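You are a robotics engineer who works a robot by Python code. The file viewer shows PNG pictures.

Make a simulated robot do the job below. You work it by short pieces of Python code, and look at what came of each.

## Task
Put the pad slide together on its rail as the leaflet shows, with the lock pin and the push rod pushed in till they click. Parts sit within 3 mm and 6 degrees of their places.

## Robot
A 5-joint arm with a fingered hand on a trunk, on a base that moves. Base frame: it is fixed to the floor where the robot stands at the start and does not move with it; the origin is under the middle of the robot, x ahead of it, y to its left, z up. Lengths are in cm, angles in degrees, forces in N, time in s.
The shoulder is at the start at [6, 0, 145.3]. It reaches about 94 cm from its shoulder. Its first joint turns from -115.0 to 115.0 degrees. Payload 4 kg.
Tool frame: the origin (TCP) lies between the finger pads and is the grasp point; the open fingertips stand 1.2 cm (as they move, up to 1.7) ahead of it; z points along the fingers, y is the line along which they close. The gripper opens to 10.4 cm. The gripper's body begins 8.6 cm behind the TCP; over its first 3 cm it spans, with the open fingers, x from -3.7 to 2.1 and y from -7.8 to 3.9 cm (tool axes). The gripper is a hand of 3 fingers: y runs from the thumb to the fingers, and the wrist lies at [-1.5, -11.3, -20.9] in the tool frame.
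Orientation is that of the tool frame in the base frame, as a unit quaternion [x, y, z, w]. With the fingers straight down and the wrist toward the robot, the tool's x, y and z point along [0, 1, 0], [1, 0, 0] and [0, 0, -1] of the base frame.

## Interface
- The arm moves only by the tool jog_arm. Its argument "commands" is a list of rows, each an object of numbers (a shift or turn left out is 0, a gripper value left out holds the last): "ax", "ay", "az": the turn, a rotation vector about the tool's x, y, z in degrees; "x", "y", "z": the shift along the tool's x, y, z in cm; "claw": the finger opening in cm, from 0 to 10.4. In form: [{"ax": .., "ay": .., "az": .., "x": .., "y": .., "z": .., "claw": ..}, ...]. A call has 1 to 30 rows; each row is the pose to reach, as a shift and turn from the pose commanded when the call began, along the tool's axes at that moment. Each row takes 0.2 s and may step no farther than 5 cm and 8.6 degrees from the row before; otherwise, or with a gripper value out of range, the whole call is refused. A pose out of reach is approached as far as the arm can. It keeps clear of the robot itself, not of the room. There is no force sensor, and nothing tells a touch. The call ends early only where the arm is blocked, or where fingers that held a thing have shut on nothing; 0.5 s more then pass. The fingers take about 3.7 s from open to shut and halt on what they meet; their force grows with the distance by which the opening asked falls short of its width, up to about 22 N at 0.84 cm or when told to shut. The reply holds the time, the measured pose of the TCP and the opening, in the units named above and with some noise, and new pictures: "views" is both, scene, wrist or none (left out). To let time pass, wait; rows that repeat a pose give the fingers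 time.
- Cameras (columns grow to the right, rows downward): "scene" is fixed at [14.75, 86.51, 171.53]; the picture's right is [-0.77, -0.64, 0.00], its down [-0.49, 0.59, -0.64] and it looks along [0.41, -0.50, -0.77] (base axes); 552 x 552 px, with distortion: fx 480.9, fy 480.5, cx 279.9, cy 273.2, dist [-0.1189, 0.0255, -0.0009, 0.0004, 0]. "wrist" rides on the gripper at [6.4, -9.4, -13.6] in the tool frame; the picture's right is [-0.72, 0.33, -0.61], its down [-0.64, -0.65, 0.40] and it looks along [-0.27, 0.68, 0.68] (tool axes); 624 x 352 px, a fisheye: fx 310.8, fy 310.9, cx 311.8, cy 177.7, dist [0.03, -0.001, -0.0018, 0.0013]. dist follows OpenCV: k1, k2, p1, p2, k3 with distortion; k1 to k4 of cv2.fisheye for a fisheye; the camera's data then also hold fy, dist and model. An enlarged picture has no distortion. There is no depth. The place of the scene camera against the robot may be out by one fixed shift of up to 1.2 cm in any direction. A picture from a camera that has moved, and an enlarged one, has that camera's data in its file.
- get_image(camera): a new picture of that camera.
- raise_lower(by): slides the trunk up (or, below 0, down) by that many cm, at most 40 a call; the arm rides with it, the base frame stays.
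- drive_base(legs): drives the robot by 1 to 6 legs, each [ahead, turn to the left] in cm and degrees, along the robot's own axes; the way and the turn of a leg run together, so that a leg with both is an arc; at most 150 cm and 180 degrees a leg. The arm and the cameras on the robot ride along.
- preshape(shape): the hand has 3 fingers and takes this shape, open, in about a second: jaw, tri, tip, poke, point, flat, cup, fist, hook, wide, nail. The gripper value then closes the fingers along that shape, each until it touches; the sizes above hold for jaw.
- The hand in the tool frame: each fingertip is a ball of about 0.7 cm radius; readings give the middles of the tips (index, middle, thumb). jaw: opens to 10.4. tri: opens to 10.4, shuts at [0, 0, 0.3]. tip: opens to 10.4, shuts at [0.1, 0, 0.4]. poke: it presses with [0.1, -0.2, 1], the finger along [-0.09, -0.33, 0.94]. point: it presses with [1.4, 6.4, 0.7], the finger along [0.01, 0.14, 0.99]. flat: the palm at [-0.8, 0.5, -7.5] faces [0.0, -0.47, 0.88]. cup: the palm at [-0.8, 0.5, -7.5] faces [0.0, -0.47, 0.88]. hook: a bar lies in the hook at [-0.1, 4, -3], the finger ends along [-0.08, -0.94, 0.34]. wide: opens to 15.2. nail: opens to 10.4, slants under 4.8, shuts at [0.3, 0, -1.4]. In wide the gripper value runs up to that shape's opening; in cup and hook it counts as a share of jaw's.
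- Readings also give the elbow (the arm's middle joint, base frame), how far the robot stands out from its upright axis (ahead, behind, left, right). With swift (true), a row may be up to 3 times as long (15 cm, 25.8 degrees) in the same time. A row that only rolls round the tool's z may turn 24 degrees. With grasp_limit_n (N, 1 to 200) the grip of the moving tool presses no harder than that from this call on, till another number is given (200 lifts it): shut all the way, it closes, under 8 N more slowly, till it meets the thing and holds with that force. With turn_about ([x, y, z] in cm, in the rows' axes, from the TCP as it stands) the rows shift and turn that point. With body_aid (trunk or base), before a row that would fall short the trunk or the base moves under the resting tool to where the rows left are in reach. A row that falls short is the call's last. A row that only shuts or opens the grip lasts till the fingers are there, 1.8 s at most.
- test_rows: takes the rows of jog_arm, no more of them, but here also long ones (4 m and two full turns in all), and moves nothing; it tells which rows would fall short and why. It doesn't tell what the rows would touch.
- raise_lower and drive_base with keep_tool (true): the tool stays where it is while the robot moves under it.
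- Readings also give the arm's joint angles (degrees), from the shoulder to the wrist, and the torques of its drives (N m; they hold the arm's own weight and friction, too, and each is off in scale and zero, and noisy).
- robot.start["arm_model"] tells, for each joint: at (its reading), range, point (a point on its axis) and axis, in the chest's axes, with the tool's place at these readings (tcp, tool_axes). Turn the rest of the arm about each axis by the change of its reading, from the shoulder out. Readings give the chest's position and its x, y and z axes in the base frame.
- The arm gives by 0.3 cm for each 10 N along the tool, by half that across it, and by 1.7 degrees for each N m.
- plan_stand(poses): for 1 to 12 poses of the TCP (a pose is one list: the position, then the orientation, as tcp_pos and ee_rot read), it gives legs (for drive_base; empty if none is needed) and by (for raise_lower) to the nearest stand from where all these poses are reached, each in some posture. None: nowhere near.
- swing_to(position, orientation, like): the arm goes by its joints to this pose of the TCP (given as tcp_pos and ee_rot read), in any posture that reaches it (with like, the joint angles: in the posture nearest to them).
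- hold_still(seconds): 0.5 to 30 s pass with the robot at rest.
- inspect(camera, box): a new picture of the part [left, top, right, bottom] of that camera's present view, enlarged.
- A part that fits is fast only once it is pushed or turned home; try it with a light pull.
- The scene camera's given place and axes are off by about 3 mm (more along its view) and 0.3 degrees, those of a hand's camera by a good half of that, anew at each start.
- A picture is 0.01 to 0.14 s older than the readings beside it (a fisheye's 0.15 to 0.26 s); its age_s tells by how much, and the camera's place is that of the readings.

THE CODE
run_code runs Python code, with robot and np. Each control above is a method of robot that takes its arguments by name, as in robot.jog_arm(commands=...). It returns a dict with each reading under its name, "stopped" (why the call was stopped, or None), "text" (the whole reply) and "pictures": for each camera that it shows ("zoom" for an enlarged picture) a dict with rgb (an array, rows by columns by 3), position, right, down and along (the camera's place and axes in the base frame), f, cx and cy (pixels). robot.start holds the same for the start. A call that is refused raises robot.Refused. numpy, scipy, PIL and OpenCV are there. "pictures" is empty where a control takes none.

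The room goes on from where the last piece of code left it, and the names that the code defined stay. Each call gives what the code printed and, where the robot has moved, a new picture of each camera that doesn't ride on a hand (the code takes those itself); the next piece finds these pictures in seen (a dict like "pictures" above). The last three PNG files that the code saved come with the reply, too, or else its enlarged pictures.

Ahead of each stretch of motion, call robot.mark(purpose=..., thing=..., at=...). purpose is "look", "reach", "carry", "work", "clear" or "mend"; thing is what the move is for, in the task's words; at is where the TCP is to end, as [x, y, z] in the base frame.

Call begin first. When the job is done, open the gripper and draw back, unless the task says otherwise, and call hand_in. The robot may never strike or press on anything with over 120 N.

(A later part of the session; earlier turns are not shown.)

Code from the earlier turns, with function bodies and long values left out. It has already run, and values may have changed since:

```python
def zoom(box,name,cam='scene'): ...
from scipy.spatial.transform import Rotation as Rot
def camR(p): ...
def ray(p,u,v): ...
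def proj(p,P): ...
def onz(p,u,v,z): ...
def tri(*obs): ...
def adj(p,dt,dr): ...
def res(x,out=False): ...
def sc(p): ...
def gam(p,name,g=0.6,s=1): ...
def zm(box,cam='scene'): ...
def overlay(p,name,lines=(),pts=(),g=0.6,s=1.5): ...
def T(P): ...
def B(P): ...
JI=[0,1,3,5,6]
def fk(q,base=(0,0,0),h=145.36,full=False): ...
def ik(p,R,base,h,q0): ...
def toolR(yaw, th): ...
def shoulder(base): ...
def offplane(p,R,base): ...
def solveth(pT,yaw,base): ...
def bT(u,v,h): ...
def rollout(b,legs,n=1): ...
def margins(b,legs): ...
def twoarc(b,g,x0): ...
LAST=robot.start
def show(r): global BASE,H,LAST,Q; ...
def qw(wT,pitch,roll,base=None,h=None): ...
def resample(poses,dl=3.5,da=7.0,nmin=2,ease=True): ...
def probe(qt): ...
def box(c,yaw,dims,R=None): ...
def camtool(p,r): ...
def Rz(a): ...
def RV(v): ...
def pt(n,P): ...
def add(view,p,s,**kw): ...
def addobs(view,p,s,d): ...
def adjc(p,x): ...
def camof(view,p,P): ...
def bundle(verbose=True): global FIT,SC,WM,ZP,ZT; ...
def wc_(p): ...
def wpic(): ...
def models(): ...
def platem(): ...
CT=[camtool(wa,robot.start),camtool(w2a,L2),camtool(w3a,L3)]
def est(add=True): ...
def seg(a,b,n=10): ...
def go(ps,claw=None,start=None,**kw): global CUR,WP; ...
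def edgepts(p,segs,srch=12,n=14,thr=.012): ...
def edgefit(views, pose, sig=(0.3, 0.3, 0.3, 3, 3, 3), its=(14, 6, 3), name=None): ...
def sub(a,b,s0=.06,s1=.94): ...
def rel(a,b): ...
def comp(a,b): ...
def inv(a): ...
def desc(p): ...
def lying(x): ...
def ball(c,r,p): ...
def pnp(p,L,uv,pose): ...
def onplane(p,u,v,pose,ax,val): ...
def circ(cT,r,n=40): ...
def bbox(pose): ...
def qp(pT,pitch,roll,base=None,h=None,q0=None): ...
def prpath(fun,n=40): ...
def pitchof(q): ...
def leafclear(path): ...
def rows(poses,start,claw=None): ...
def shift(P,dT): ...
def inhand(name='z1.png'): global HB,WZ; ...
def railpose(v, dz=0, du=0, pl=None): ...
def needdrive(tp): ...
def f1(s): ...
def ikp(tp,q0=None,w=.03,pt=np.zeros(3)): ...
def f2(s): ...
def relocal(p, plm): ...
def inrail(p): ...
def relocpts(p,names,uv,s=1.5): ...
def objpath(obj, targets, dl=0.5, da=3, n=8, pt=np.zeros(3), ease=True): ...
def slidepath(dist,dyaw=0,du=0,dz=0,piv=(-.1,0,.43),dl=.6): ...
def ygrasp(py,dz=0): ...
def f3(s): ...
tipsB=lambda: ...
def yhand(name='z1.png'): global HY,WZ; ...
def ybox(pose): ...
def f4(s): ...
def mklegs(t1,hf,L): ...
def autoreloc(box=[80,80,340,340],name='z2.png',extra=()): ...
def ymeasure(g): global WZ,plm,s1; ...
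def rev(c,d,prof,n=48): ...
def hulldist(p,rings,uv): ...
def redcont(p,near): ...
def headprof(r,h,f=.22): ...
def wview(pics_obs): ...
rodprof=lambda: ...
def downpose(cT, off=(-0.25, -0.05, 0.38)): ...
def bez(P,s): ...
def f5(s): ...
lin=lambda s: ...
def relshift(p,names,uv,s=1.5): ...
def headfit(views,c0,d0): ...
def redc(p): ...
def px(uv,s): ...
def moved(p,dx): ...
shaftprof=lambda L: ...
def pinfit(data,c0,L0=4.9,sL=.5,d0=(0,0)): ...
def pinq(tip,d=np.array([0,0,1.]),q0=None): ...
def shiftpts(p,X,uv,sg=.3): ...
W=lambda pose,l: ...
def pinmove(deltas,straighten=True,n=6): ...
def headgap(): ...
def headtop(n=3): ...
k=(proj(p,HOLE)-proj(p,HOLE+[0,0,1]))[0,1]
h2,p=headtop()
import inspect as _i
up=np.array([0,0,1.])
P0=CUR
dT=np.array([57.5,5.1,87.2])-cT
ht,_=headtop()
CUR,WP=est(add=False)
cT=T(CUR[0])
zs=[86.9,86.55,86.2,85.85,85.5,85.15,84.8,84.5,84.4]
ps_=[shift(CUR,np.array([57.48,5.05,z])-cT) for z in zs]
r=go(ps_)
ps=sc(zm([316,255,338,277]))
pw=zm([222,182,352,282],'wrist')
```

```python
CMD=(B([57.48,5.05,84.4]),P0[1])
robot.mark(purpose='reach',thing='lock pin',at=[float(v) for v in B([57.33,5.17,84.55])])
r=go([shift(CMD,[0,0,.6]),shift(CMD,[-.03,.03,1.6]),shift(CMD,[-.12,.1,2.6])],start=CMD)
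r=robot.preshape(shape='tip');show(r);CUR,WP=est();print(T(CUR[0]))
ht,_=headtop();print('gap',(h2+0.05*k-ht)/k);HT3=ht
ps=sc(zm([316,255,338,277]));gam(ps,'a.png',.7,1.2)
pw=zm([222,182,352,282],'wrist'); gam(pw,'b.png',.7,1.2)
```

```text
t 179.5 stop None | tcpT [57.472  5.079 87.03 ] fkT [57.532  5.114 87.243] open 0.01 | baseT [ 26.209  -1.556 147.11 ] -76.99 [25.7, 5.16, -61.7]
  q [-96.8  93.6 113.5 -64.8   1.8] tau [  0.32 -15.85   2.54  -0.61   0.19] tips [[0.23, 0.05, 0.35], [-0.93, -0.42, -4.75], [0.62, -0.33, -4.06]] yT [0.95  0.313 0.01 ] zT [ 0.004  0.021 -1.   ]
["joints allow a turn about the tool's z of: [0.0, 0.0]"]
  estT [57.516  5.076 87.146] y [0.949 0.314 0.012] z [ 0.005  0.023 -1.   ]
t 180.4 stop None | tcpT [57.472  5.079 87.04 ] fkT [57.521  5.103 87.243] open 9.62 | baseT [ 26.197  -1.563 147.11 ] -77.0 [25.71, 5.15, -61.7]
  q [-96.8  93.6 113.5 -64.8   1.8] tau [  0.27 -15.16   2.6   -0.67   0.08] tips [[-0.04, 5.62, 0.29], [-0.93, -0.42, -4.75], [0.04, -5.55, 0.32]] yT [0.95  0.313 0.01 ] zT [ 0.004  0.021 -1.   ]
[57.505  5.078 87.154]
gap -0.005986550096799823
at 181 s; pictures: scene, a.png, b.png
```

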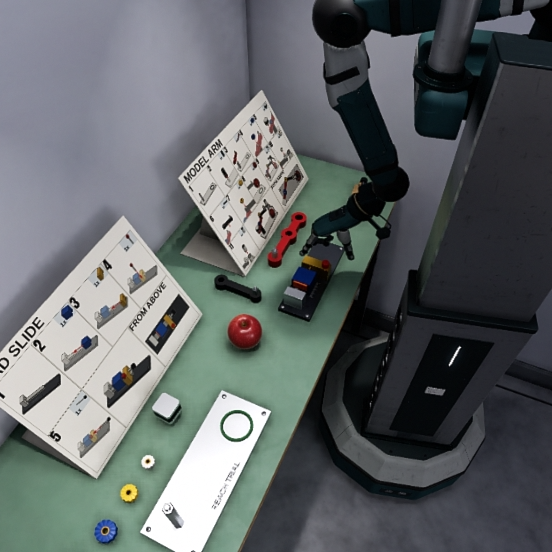

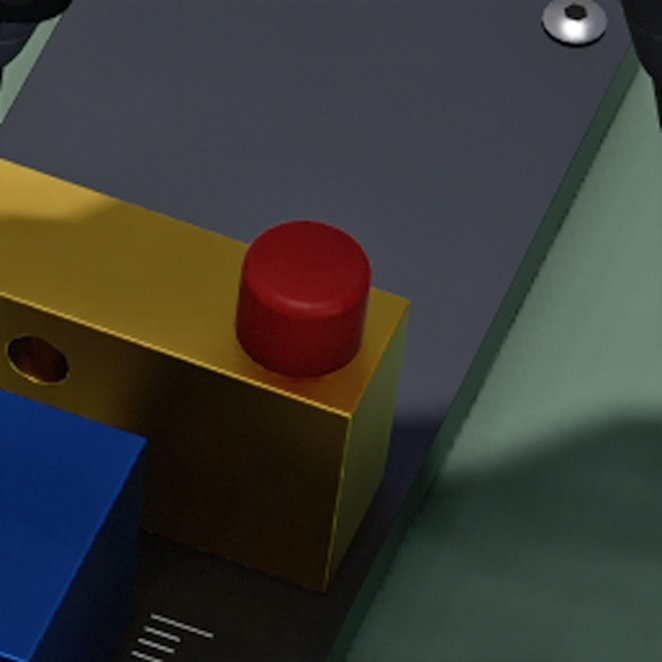

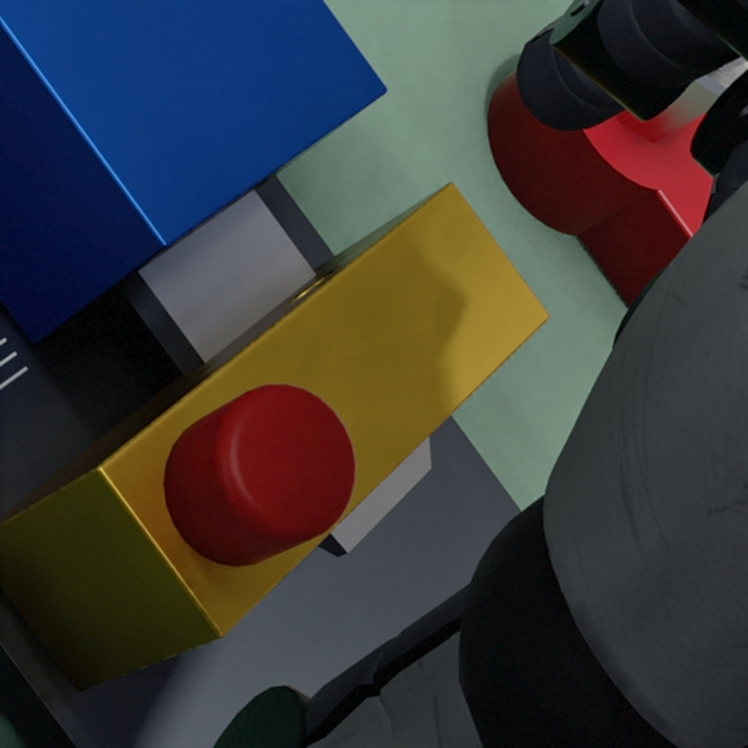

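```python
def toolof(p):
    t=np.mean([c[0] for c in CT],0);Rc=Rot.from_matrix([c[1] for c in CT]).mean().as_matrix()
    R=camR(p)@Rc.T;return (p['position']-R@t,R)
for i in range(3):
    rr=robot.inspect(camera='wrist',box=[222.,182.,352.,282.]);pw=wc_(rr['pictures']['zoom'])
    CUR,WP=est(add=False)
    c_=headfit([pw],B([57.3,5.18,83.16]),np.array([0,0,1.]))
    print(T(c_),T(CUR[0]),CUR[1].T@(c_-CUR[0]),rr['pictures']['zoom']['position'],WP['position'],np.array(rr['joint torques'])[JI] if 'joint torques' in rr else None)
print(FIT)
```

```text
[57.198  5.292 83.589] [57.505  5.078 87.154] [ 0.228 -0.267  3.567] [ 42.66  19.77 100.79] [ 42.66  19.77 100.79] None
[57.212  5.289 83.57 ] [57.505  5.078 87.154] [ 0.22  -0.256  3.587] [ 42.66  19.77 100.79] [ 42.66  19.77 100.79] None
[57.204  5.29  83.58 ] [57.505  5.078 87.154] [ 0.224 -0.262  3.576] [ 42.66  19.77 100.79] [ 42.66  19.77 100.79] None
{'sc': array([-0.352, -0.243, -0.938, -0.182, -0.153, -0.567]), 'wm': array([ 0.139,  0.064, -0.045,  0.046,  0.237, -0.108]), 'pl': array([60.759,  5.158, -0.398, 78.027]), 'pd': array([ 1.164,  2.968,  4.984, 13.478, 11.491,  3.41 ,  1.587,  1.188,  1.621]), 'an': array([ 2.3 ,  9.55, 11.85,  3.9 ]), 'scl': array([3.409, 7.396, 2.572]), 'bl': array([ 67.545, -18.457,   1.086]), 'bd': array([4.344, 4.55 , 3.859]), 'ye': array([55.618, 33.908, -8.943]), 'yd': array([6.85 , 2.329, 3.864, 1.174]), 'wo': array([ 57.687, -20.054,   5.8  ,   4.938,   3.941,   3.308]), 'v0': array([ 0.012, -0.009, -0.015,  0.056,  0.044,  0.02 ]), 'v2': array([-0.04 , -0.016, -0.001, -0.033,  0.015,  0.029]), 'v3': array([ 0.035,  0.028,  0.016, -0.019, -0.037, -0.059])}
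at 181 s; pictures: 496_zoom.png, 498_zoom.png, 500_zoom.png
```

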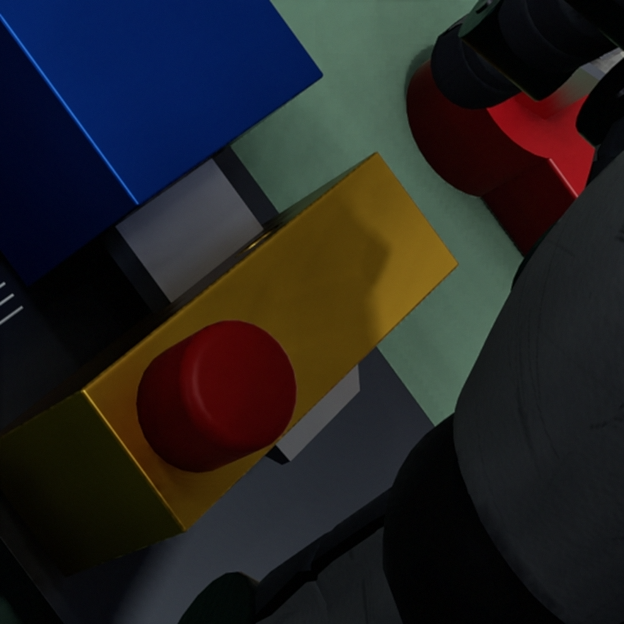

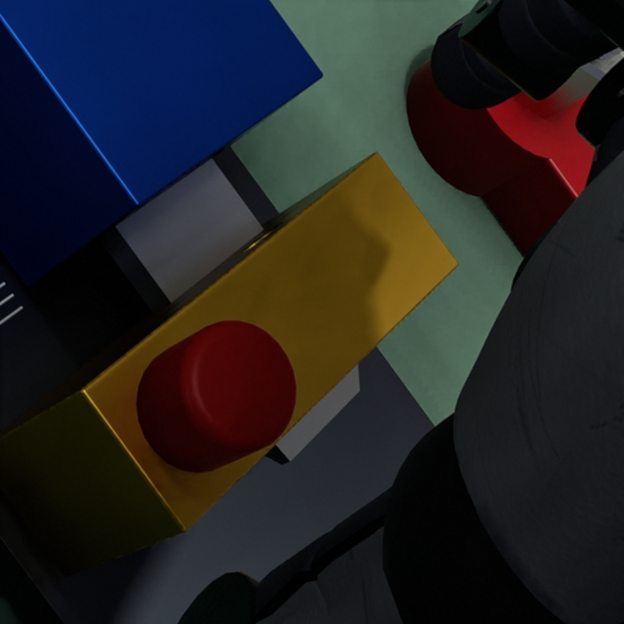

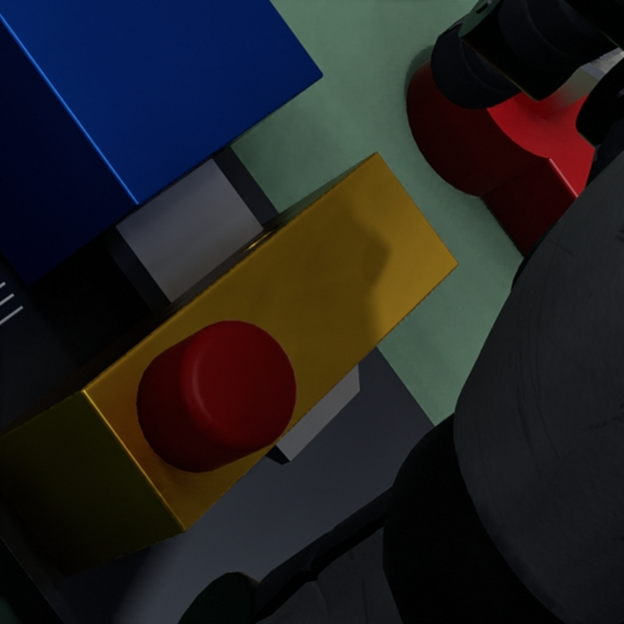

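```python
plm=autoreloc([100,80,350,330]);M=comp(railpose(-6),inv(plm));TRUE=comp(M,CUR);print('true tcp',T(TRUE[0]))
pw=relocal(wc_(zm([222,182,352,282],'wrist')),plm);ps=sc(zm([316,255,338,277]))
c_=headfit([pw,ps],B([57.3,5.18,83.16]),np.array([0,0,1.]));print(T(c_),TRUE[1].T@(c_-TRUE[0]))
overlay(pw,'a.png',rev(c_,[0,0,1],headprof(.885,1.43)),s=1.2);overlay(ps,'b.png',rev(c_,[0,0,1],headprof(.885,1.43)),s=1.2)
```

```text
edgefit [ 0.015 -0.022  0.216  0.037 -0.007  0.002] sd [0.034 0.012 0.047 0.138 0.134 0.129] med 0.23 105
true tcp [57.492  5.015 86.894]
[57.311  5.193 83.142] [ 0.161 -0.161  3.754]
at 181 s; pictures: z2.png, a.png, b.png
```

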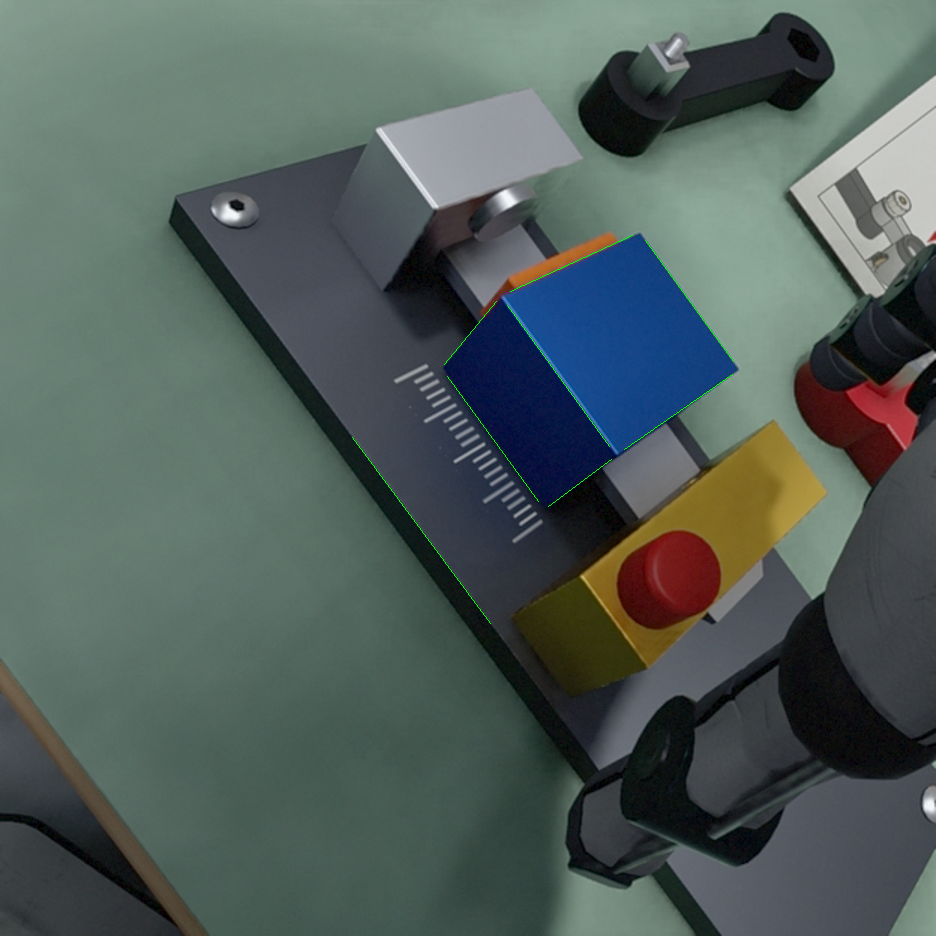

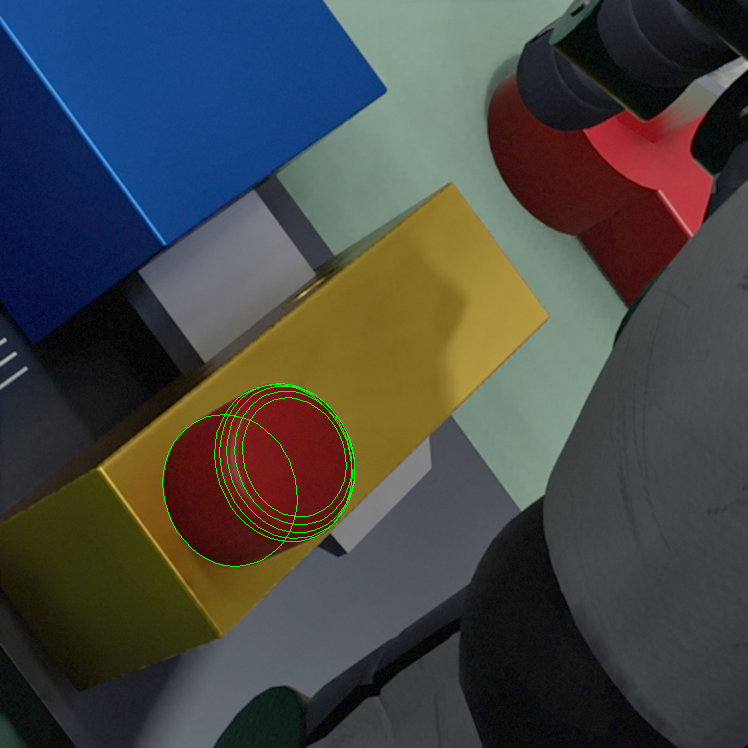

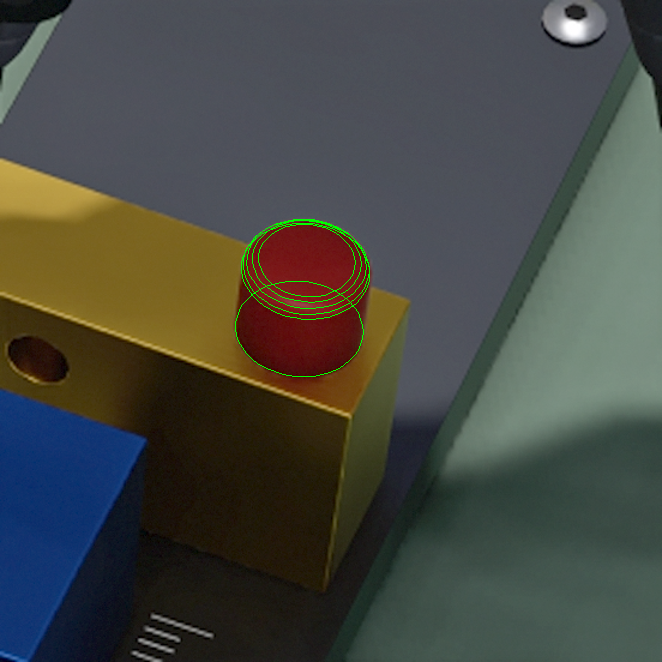

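```python
d=CUR[1]@np.array([.081,-.161,2.40])
ps_=[(CUR[0]+d*s,CUR[1]) for s in [.05,.15,.3,.45,.6,.72,.82,.9,.96,1]]
r=go(ps_,claw=2.6,grasp_limit_n=18)
plm=autoreloc([100,80,350,330]);M=comp(railpose(-6),inv(plm));TRUE=comp(M,CUR);print('true tcp',T(TRUE[0]),TRUE[1].T@(c_-TRUE[0]))
ps=sc(zm([316,255,338,277]));gam(ps,'a.png',.7,1.2)
pw=zm([222,202,322,282],'wrist'); gam(pw,'b.png',.7,1.2)
```

```text
t 182.8 stop None | tcpT [57.251  4.953 84.61 ] fkT [57.291  5.046 84.781] open 2.87 | baseT [ 26.19   -1.551 147.11 ] -76.99 [25.71, 5.16, -61.7]
  q [-96.8  97.6 109.  -64.2   1.9] tau [ -0.06 -14.83   2.08  -0.64   0.13] tips [[0.0, 1.95, 0.39], [-0.93, -0.42, -4.75], [0.03, -2.13, 0.3]] yT [0.95  0.313 0.01 ] zT [ 0.004  0.021 -1.   ]
["joints allow a turn about the tool's z of: [0.0, 0.0]"]
  estT [57.238  5.112 84.62 ] y [0.949 0.314 0.011] z [ 0.004  0.023 -1.   ]
  edgefit [-0.069  0.064 -0.201  0.021 -0.004  0.016] sd [0.034 0.012 0.042 0.137 0.133 0.128] med 0.24 109
true tcp [57.298  4.98  84.56 ] [0.173 0.064 1.422]
at 183 s; pictures: scene, z2.png, a.png, b.png
```

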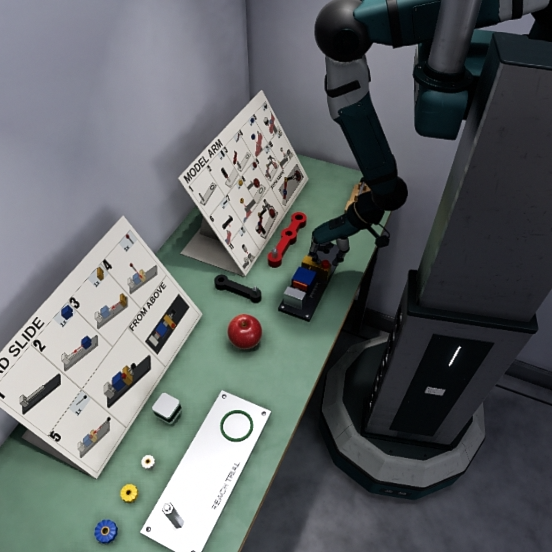

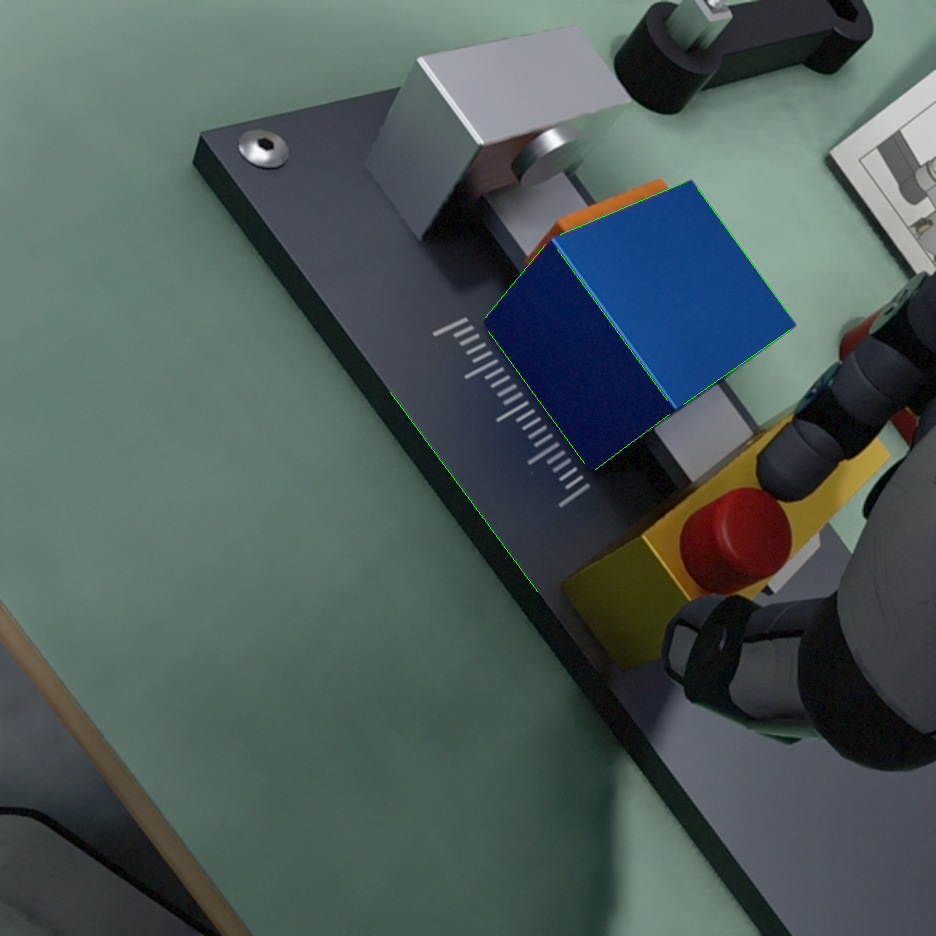

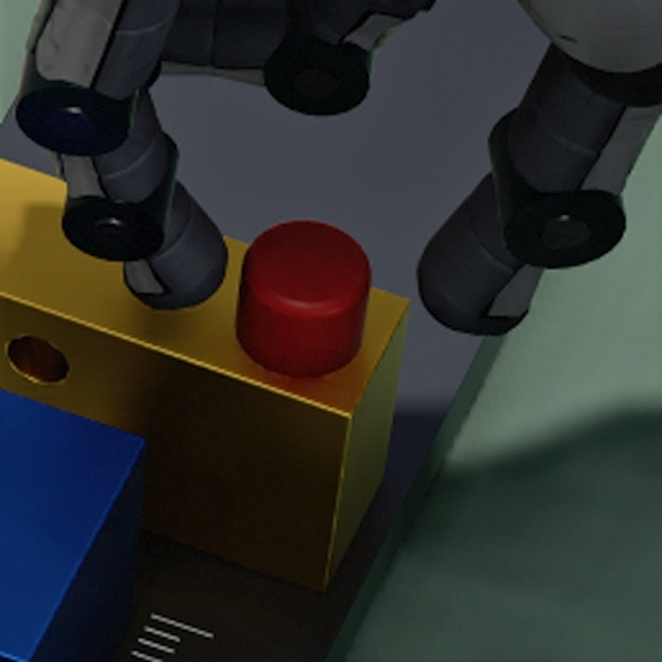

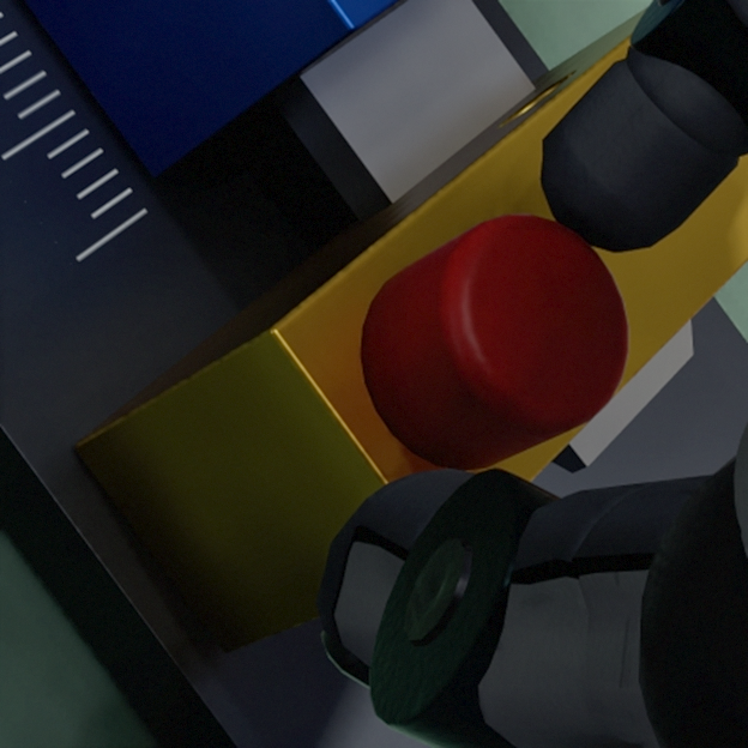

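```python
robot.mark(purpose='work',thing='lock pin',at=[float(v) for v in CUR[0]])
tp=(CUR[0]+CUR[1]@np.array([.12,.05,.12]),CUR[1])
r=go([tp]*10,claw=[2.6,2.2]+[0]*8,grasp_limit_n=18)
plm=autoreloc([100,80,350,330]);M=comp(railpose(-6),inv(plm));TRUE=comp(M,CUR);print('true tcp',T(TRUE[0]),TRUE[1].T@(c_-TRUE[0]))
ht,_=headtop();print('gap',(HT3-ht)/k)
ps=sc(zm([316,255,338,277]));gam(ps,'a.png',.7,1.2)
pw=zm([222,202,322,282],'wrist'); gam(pw,'b.png',.7,1.2)
```

```text
t 185.5 stop None | tcpT [57.333  5.024 84.53 ] fkT [57.348  5.112 84.666] open 1.96 | baseT [ 26.206  -1.566 147.11 ] -76.99 [25.71, 5.16, -61.7]
  q [-96.9  97.8 108.7 -64.2   2. ] tau [ -0.28 -14.2    2.98  -0.48   0.12] tips [[0.18, 1.35, 0.35], [-0.93, -0.29, -5.77], [0.14, -1.19, 0.1]] yT [0.95  0.313 0.012] zT [ 0.005  0.023 -1.   ]
["joints allow a turn about the tool's z of: [0.0, 0.0]"]
  estT [57.276  5.005 84.456] y [0.95  0.313 0.012] z [ 0.004  0.026 -1.   ]
  edgefit [-0.025 -0.161  0.051  0.057  0.013 -0.022] sd [0.034 0.012 0.042 0.137 0.133 0.129] med 0.23 105
true tcp [57.359  5.037 84.339] [ 0.141 -0.01   1.2  ]
gap 0.009079810243480042
at 186 s; pictures: scene, z2.png, a.png, b.png
```

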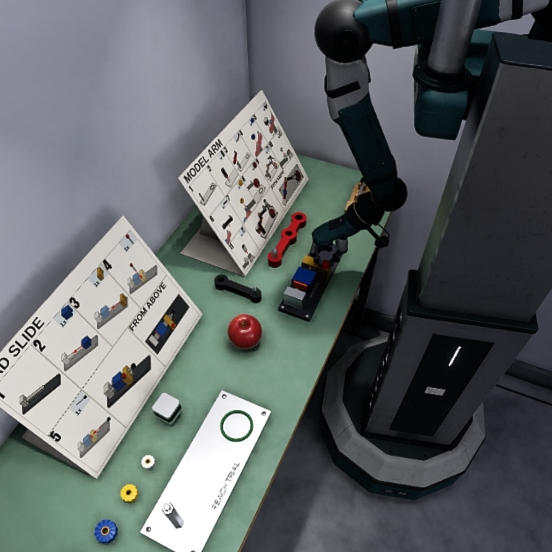

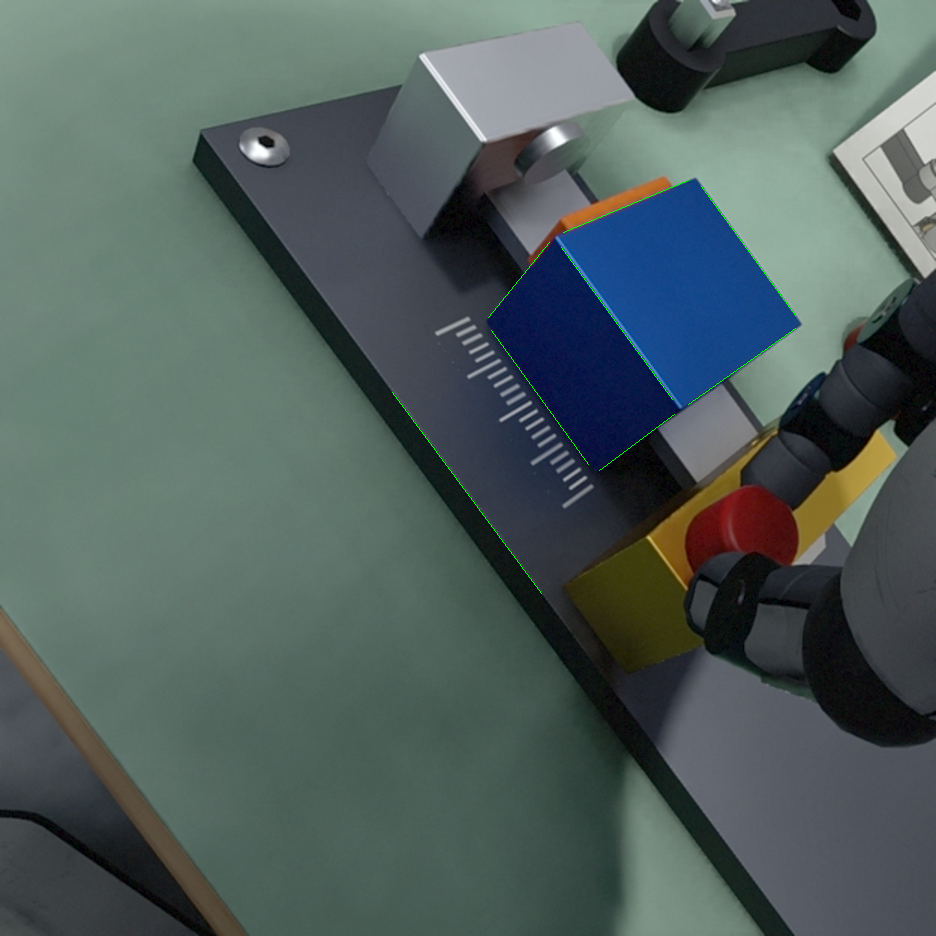

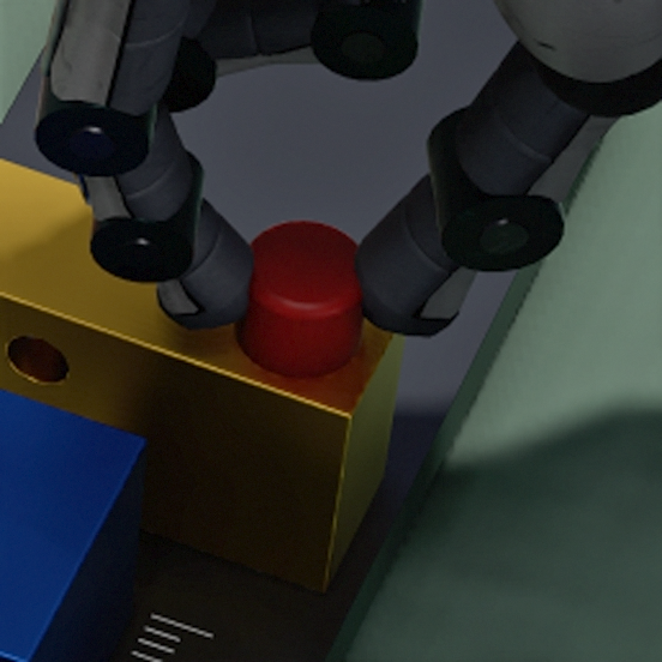

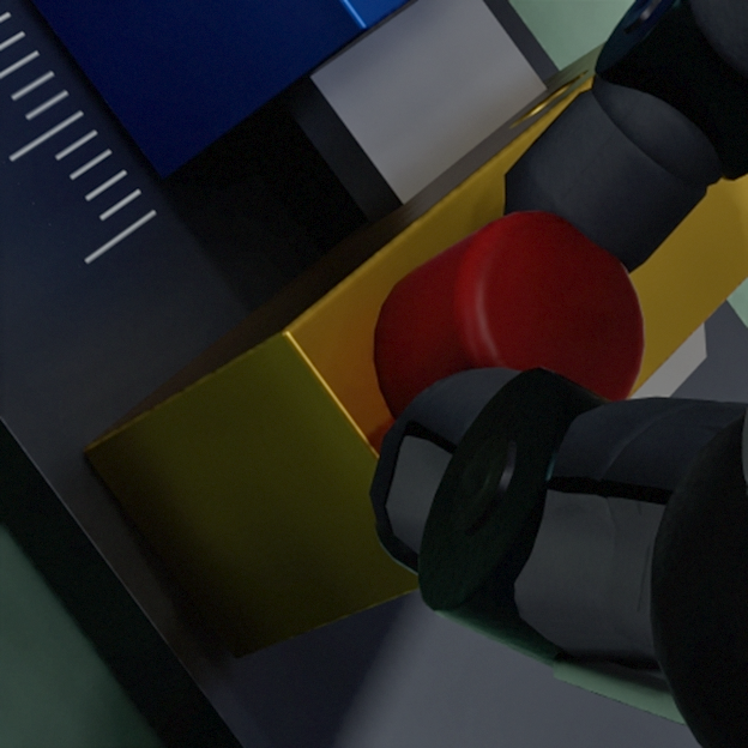

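```python
LOG=[]
def tq():return np.array(LAST['joint torques'])[JI]
for dz in [.25,.15,.12,.1,.1,.1]:
    r=go([shift(CUR,[0,0,dz])])
    ht,_=headtop(2);g_=(HT3-ht)/k;t_=tq();F=-(t_[3]+.67)/.113;F2=-(t_[1]+14.9)/.31
    LOG.append((dz,g_,F,F2));print('>>>',np.round(LOG[-1],2))
    if g_>.13 or (F+F2)/2>9.5:break
ps=sc(zm([316,255,338,277]));gam(ps,'a.png',.7,1.2)
pw=zm([222,202,322,282],'wrist'); gam(pw,'b.png',.7,1.2)
```

```text
t 186.2 stop None | tcpT [57.336  5.075 84.63 ] fkT [57.455  5.156 84.75 ] open 1.92 | baseT [ 26.231  -1.552 147.1  ] -76.99 [25.71, 5.16, -61.7]
  q [-96.9  97.6 108.8 -64.1   2. ] tau [  0.36 -16.25   2.51  -1.04   0.18] tips [[0.18, 1.35, 0.35], [-0.93, -0.29, -5.77], [0.1, -1.34, 0.16]] yT [0.95  0.313 0.009] zT [ 0.002  0.023 -1.   ]
["joints allow a turn about the tool's z of: [0.0, 0.0]"]
  estT [57.316  5.097 84.493] y [0.949 0.314 0.011] z [ 0.003  0.024 -1.   ]
>>> [0.25 0.01 3.27 4.35]
t 186.8 stop None | tcpT [57.313  5.102 84.71 ] fkT [57.319  5.145 84.831] open 1.91 | baseT [ 26.247  -1.567 147.1  ] -76.99 [25.71, 5.16, -61.7]
  q [-97.   97.5 109.1 -64.2   2. ] tau [ -1.23 -16.77   2.8   -1.29   0.3 ] tips [[0.18, 1.35, 0.35], [-0.93, -0.29, -5.77], [0.1, -1.34, 0.16]] yT [0.949 0.315 0.009] zT [ 0.002  0.023 -1.   ]
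["joints allow a turn about the tool's z of: [0.0, 0.0]"]
  estT [57.289  5.154 84.595] y [0.949 0.316 0.009] z [ 0.002  0.023 -1.   ]
>>> [0.15 0.04 5.49 6.03]
t 187.4 stop None | tcpT [57.31   5.092 84.74 ] fkT [57.437  5.14  84.955] open 1.91 | baseT [ 26.228  -1.561 147.11 ] -76.99 [25.71, 5.16, -61.7]
  q [-96.9  97.3 109.2 -64.2   2. ] tau [ -0.01 -17.34   2.63  -1.38   0.26] tips [[0.18, 1.35, 0.35], [-0.93, -0.29, -5.77], [0.1, -1.34, 0.16]] yT [0.949 0.315 0.009] zT [ 0.002  0.023 -1.   ]
["joints allow a turn about the tool's z of: [0.0, 0.0]"]
  estT [57.418  5.185 84.721] y [0.949 0.315 0.01 ] z [ 0.003  0.024 -1.   ]
>>> [0.12 0.18 6.28 7.87]
at 187 s; pictures: scene, a.png, b.png
```

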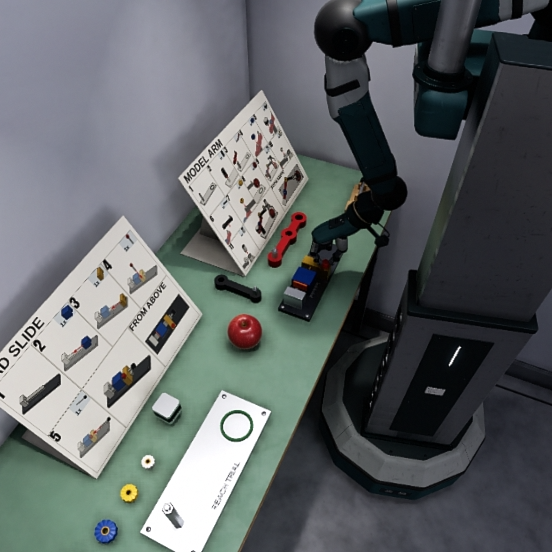

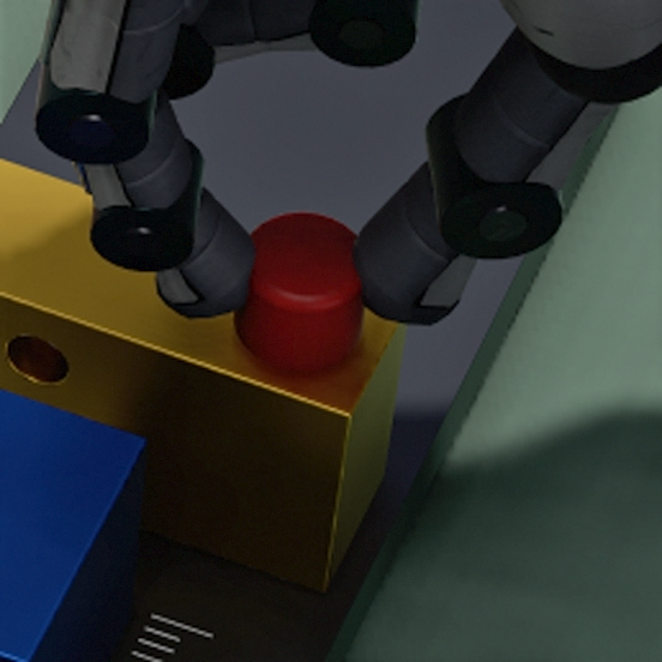

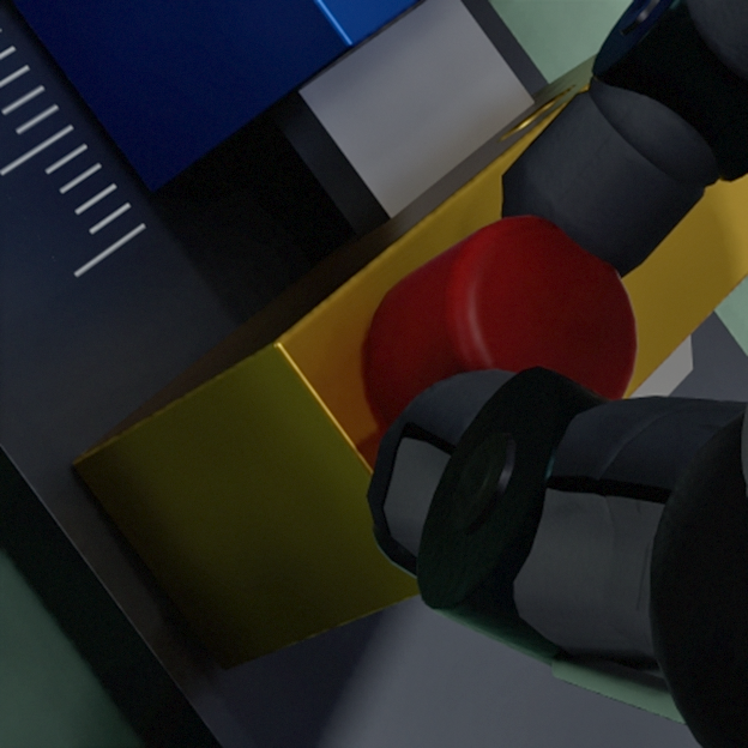

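```python
tgt=shift(CUR,[0,0,4.9])
robot.mark(purpose='mend',thing='lock pin',at=[float(v) for v in tgt[0]])
r=go([shift(CUR,[0,0,z]) for z in [.4,1.1,2,3,3.9,4.6,4.9]])
ps=sc(zm([316,250,338,272]))
overlay(ps,'a.png',[np.array([c_,c_+up*5]),circ(c_,.46)],g=.7,s=1.3)
plm=autoreloc([100,80,350,330]);M=comp(railpose(-6),inv(plm));TRUE=comp(M,CUR);print('true tcp',T(TRUE[0]),TRUE[1].T@(c_-TRUE[0]))
pw=relocal(wc_(zm([222,222,302,282],'wrist')),plm); overlay(pw,'b.png',[np.array([c_,c_+up*5])],g=.7,s=1.4)
```

```text
t 189.1 stop None | tcpT [57.36   5.161 89.83 ] fkT [57.466  5.23  90.082] open 1.84 | baseT [ 26.199  -1.554 147.11 ] -76.99 [25.7, 5.16, -61.7]
  q [-97.   89.1 118.7 -65.6   2. ] tau [ -0.05 -14.69   2.46  -0.74   0.13] tips [[0.28, 1.41, 0.24], [-0.93, -0.29, -5.77], [0.31, -1.32, 0.2]] yT [0.949 0.315 0.009] zT [ 0.002  0.023 -1.   ]
["joints allow a turn about the tool's z of: [0.0, 0.0]"]
  estT [57.302  5.079 89.862] y [0.949 0.316 0.011] z [ 0.004  0.022 -1.   ]
  edgefit [ 0.059 -0.052  0.227  0.003 -0.025  0.023] sd [0.036 0.013 0.054 0.14  0.136 0.13 ] med 0.24 110
true tcp [57.33   5.189 89.519] [-0.087 -0.079  6.376]
at 189 s; pictures: scene, a.png, z2.png, b.png
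```

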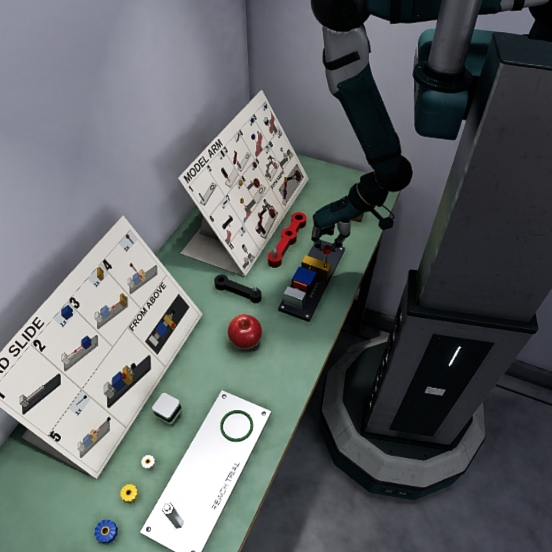

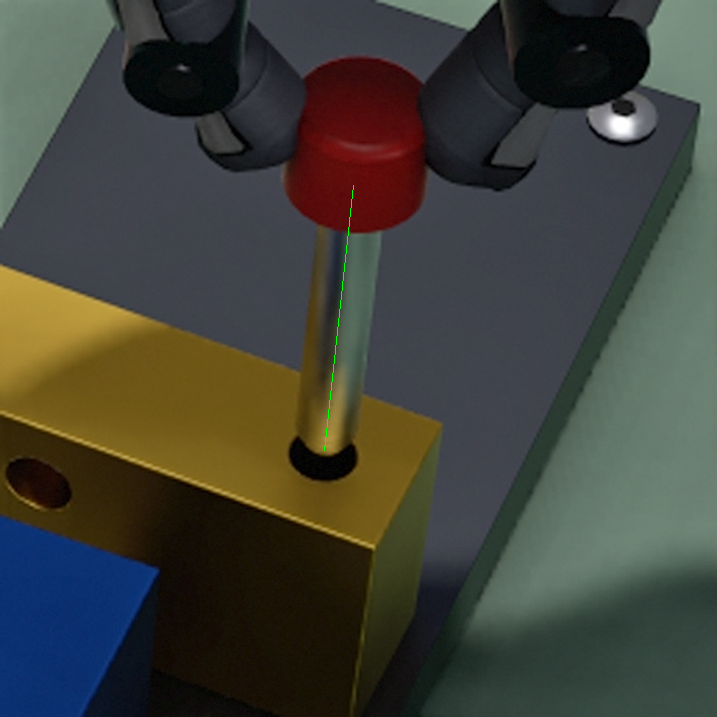

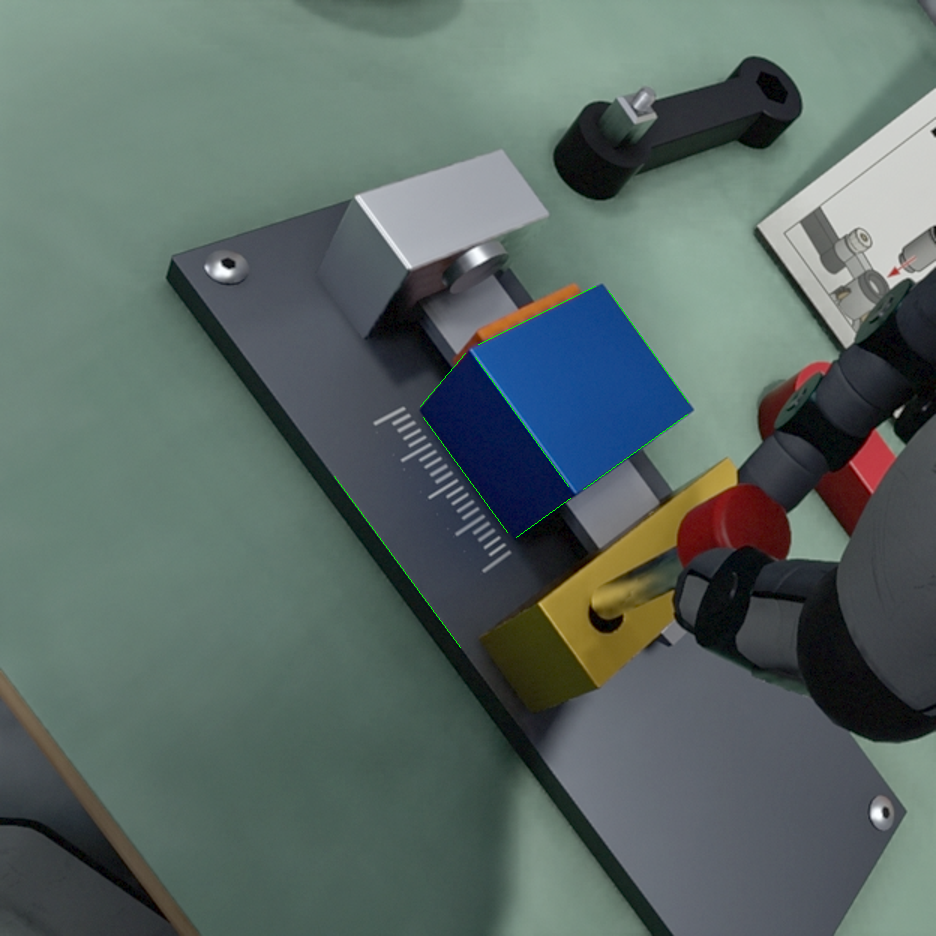

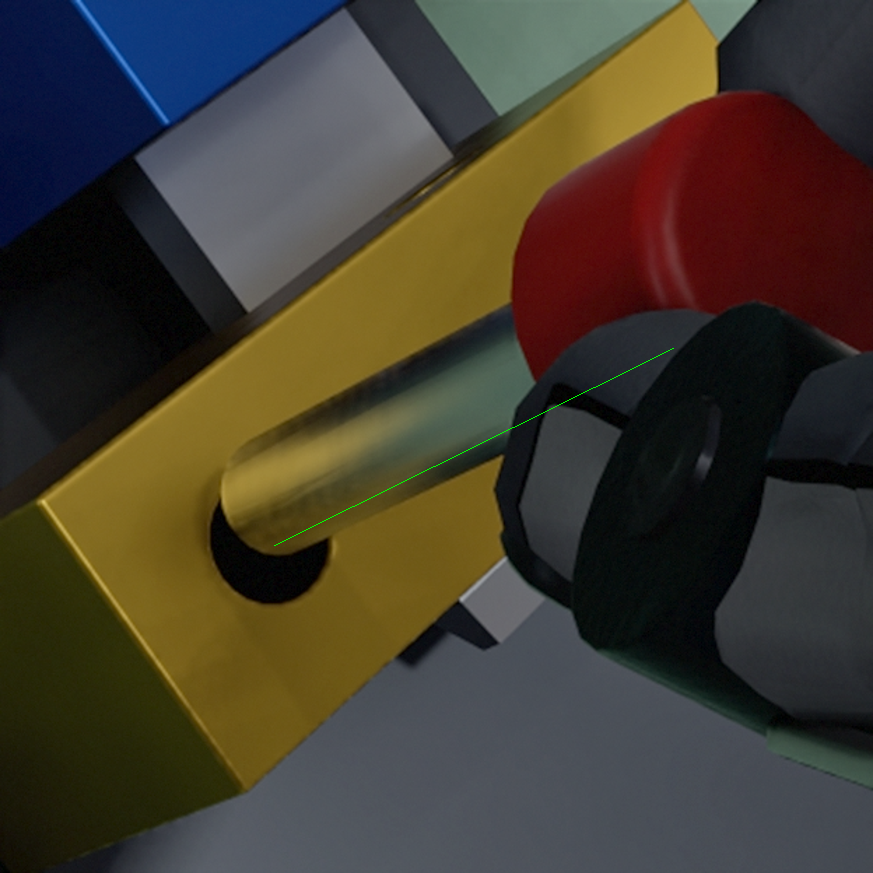

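```python
S_=lambda L,s:(np.array(L,float)+.5)/s-.5
dat=[(ps,S_([(317,232),(305,330),(296,425),(381,232),(369,335),(356,432),(324,455)],1.3),S_([(360,57),(352,232),(284,185),(427,192)],1.3)),
(pw,S_([(510,303),(400,362),(250,443),(503,455),(400,503),(310,547),(221,490),(245,542)],1.4),S_([(513,270),(550,187),(650,132),(750,92),(530,370)],1.4))]
pc,pd_,pL=pinfit(dat,c_+[0,0,5.2],sL=.1)
ptip=pc-pd_*pL
hs=onz(ps,S_([(323,456)],1.3)[0],83.134);hw=onz(pw,S_([(270,545)],1.4)[0],83.134)
print('tip',T(ptip),'hole',T(hs),T(hw),'head in tool',TRUE[1].T@(pc-TRUE[0]))
overlay(ps,'a.png',rev(pc,pd_,shaftprof(pL))+rev(pc,pd_,headprof(.885,1.43)),g=.7,s=1.3)
overlay(pw,'b.png',rev(pc,pd_,shaftprof(pL))+rev(pc,pd_,headprof(.885,1.43)),g=.7,s=1.3)
```

```text
pinfit [57.167  5.496 88.408] tilt [-0.158 -0.463] L 4.91 res 8.5 sd [0.008 0.003 0.014 0.003 0.002 0.027]
Traceback (most recent call last):
  File "code103", line 6, in <module>
    hs=onz(ps,S_([(323,456)],1.3)[0],83.134);hw=onz(pw,S_([(270,545)],1.4)[0],83.134)
TypeError: onz() missing 1 required positional argument: 'z'
at 189 s; pictures: none, as the robot has not moved
```

```python
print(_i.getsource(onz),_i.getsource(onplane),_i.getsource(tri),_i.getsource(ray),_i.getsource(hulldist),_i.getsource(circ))
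hs=onz(ps,*S_([(323,456)],1.3)[0],83.134);hw=onz(pw,*S_([(270,545)],1.4)[0],83.134)
print('tip',T(ptip),'hole',T(hs),T(hw),'head in tool',TRUE[1].T@(pc-TRUE[0]))
overlay(ps,'a.png',rev(pc,pd_,shaftprof(pL))+rev(pc,pd_,headprof(.885,1.43)),g=.7,s=1.3)
overlay(pw,'b.png',rev(pc,pd_,shaftprof(pL))+rev(pc,pd_,headprof(.885,1.43)),g=.7,s=1.3)
```

```text
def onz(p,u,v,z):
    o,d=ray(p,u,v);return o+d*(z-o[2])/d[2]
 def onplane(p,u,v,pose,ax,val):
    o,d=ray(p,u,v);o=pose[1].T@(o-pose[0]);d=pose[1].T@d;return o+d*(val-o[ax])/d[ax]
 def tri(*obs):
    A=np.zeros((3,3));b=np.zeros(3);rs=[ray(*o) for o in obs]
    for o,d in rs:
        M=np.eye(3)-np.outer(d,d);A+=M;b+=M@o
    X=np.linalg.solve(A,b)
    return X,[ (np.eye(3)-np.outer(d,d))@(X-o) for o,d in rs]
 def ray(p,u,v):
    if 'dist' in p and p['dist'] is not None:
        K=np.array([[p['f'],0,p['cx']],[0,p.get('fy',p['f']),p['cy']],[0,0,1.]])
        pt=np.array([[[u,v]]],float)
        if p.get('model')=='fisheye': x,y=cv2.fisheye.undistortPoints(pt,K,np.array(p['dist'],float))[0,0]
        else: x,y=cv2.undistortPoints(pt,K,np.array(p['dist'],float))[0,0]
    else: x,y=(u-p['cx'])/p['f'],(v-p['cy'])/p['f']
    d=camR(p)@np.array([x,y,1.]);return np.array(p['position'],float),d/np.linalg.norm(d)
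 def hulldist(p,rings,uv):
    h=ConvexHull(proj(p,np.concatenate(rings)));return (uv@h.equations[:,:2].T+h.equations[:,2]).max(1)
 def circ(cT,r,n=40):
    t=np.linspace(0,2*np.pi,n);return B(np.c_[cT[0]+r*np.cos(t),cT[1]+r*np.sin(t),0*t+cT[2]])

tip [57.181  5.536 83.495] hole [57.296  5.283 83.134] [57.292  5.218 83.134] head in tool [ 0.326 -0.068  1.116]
at 189 s; pictures: a.png, b.png
```

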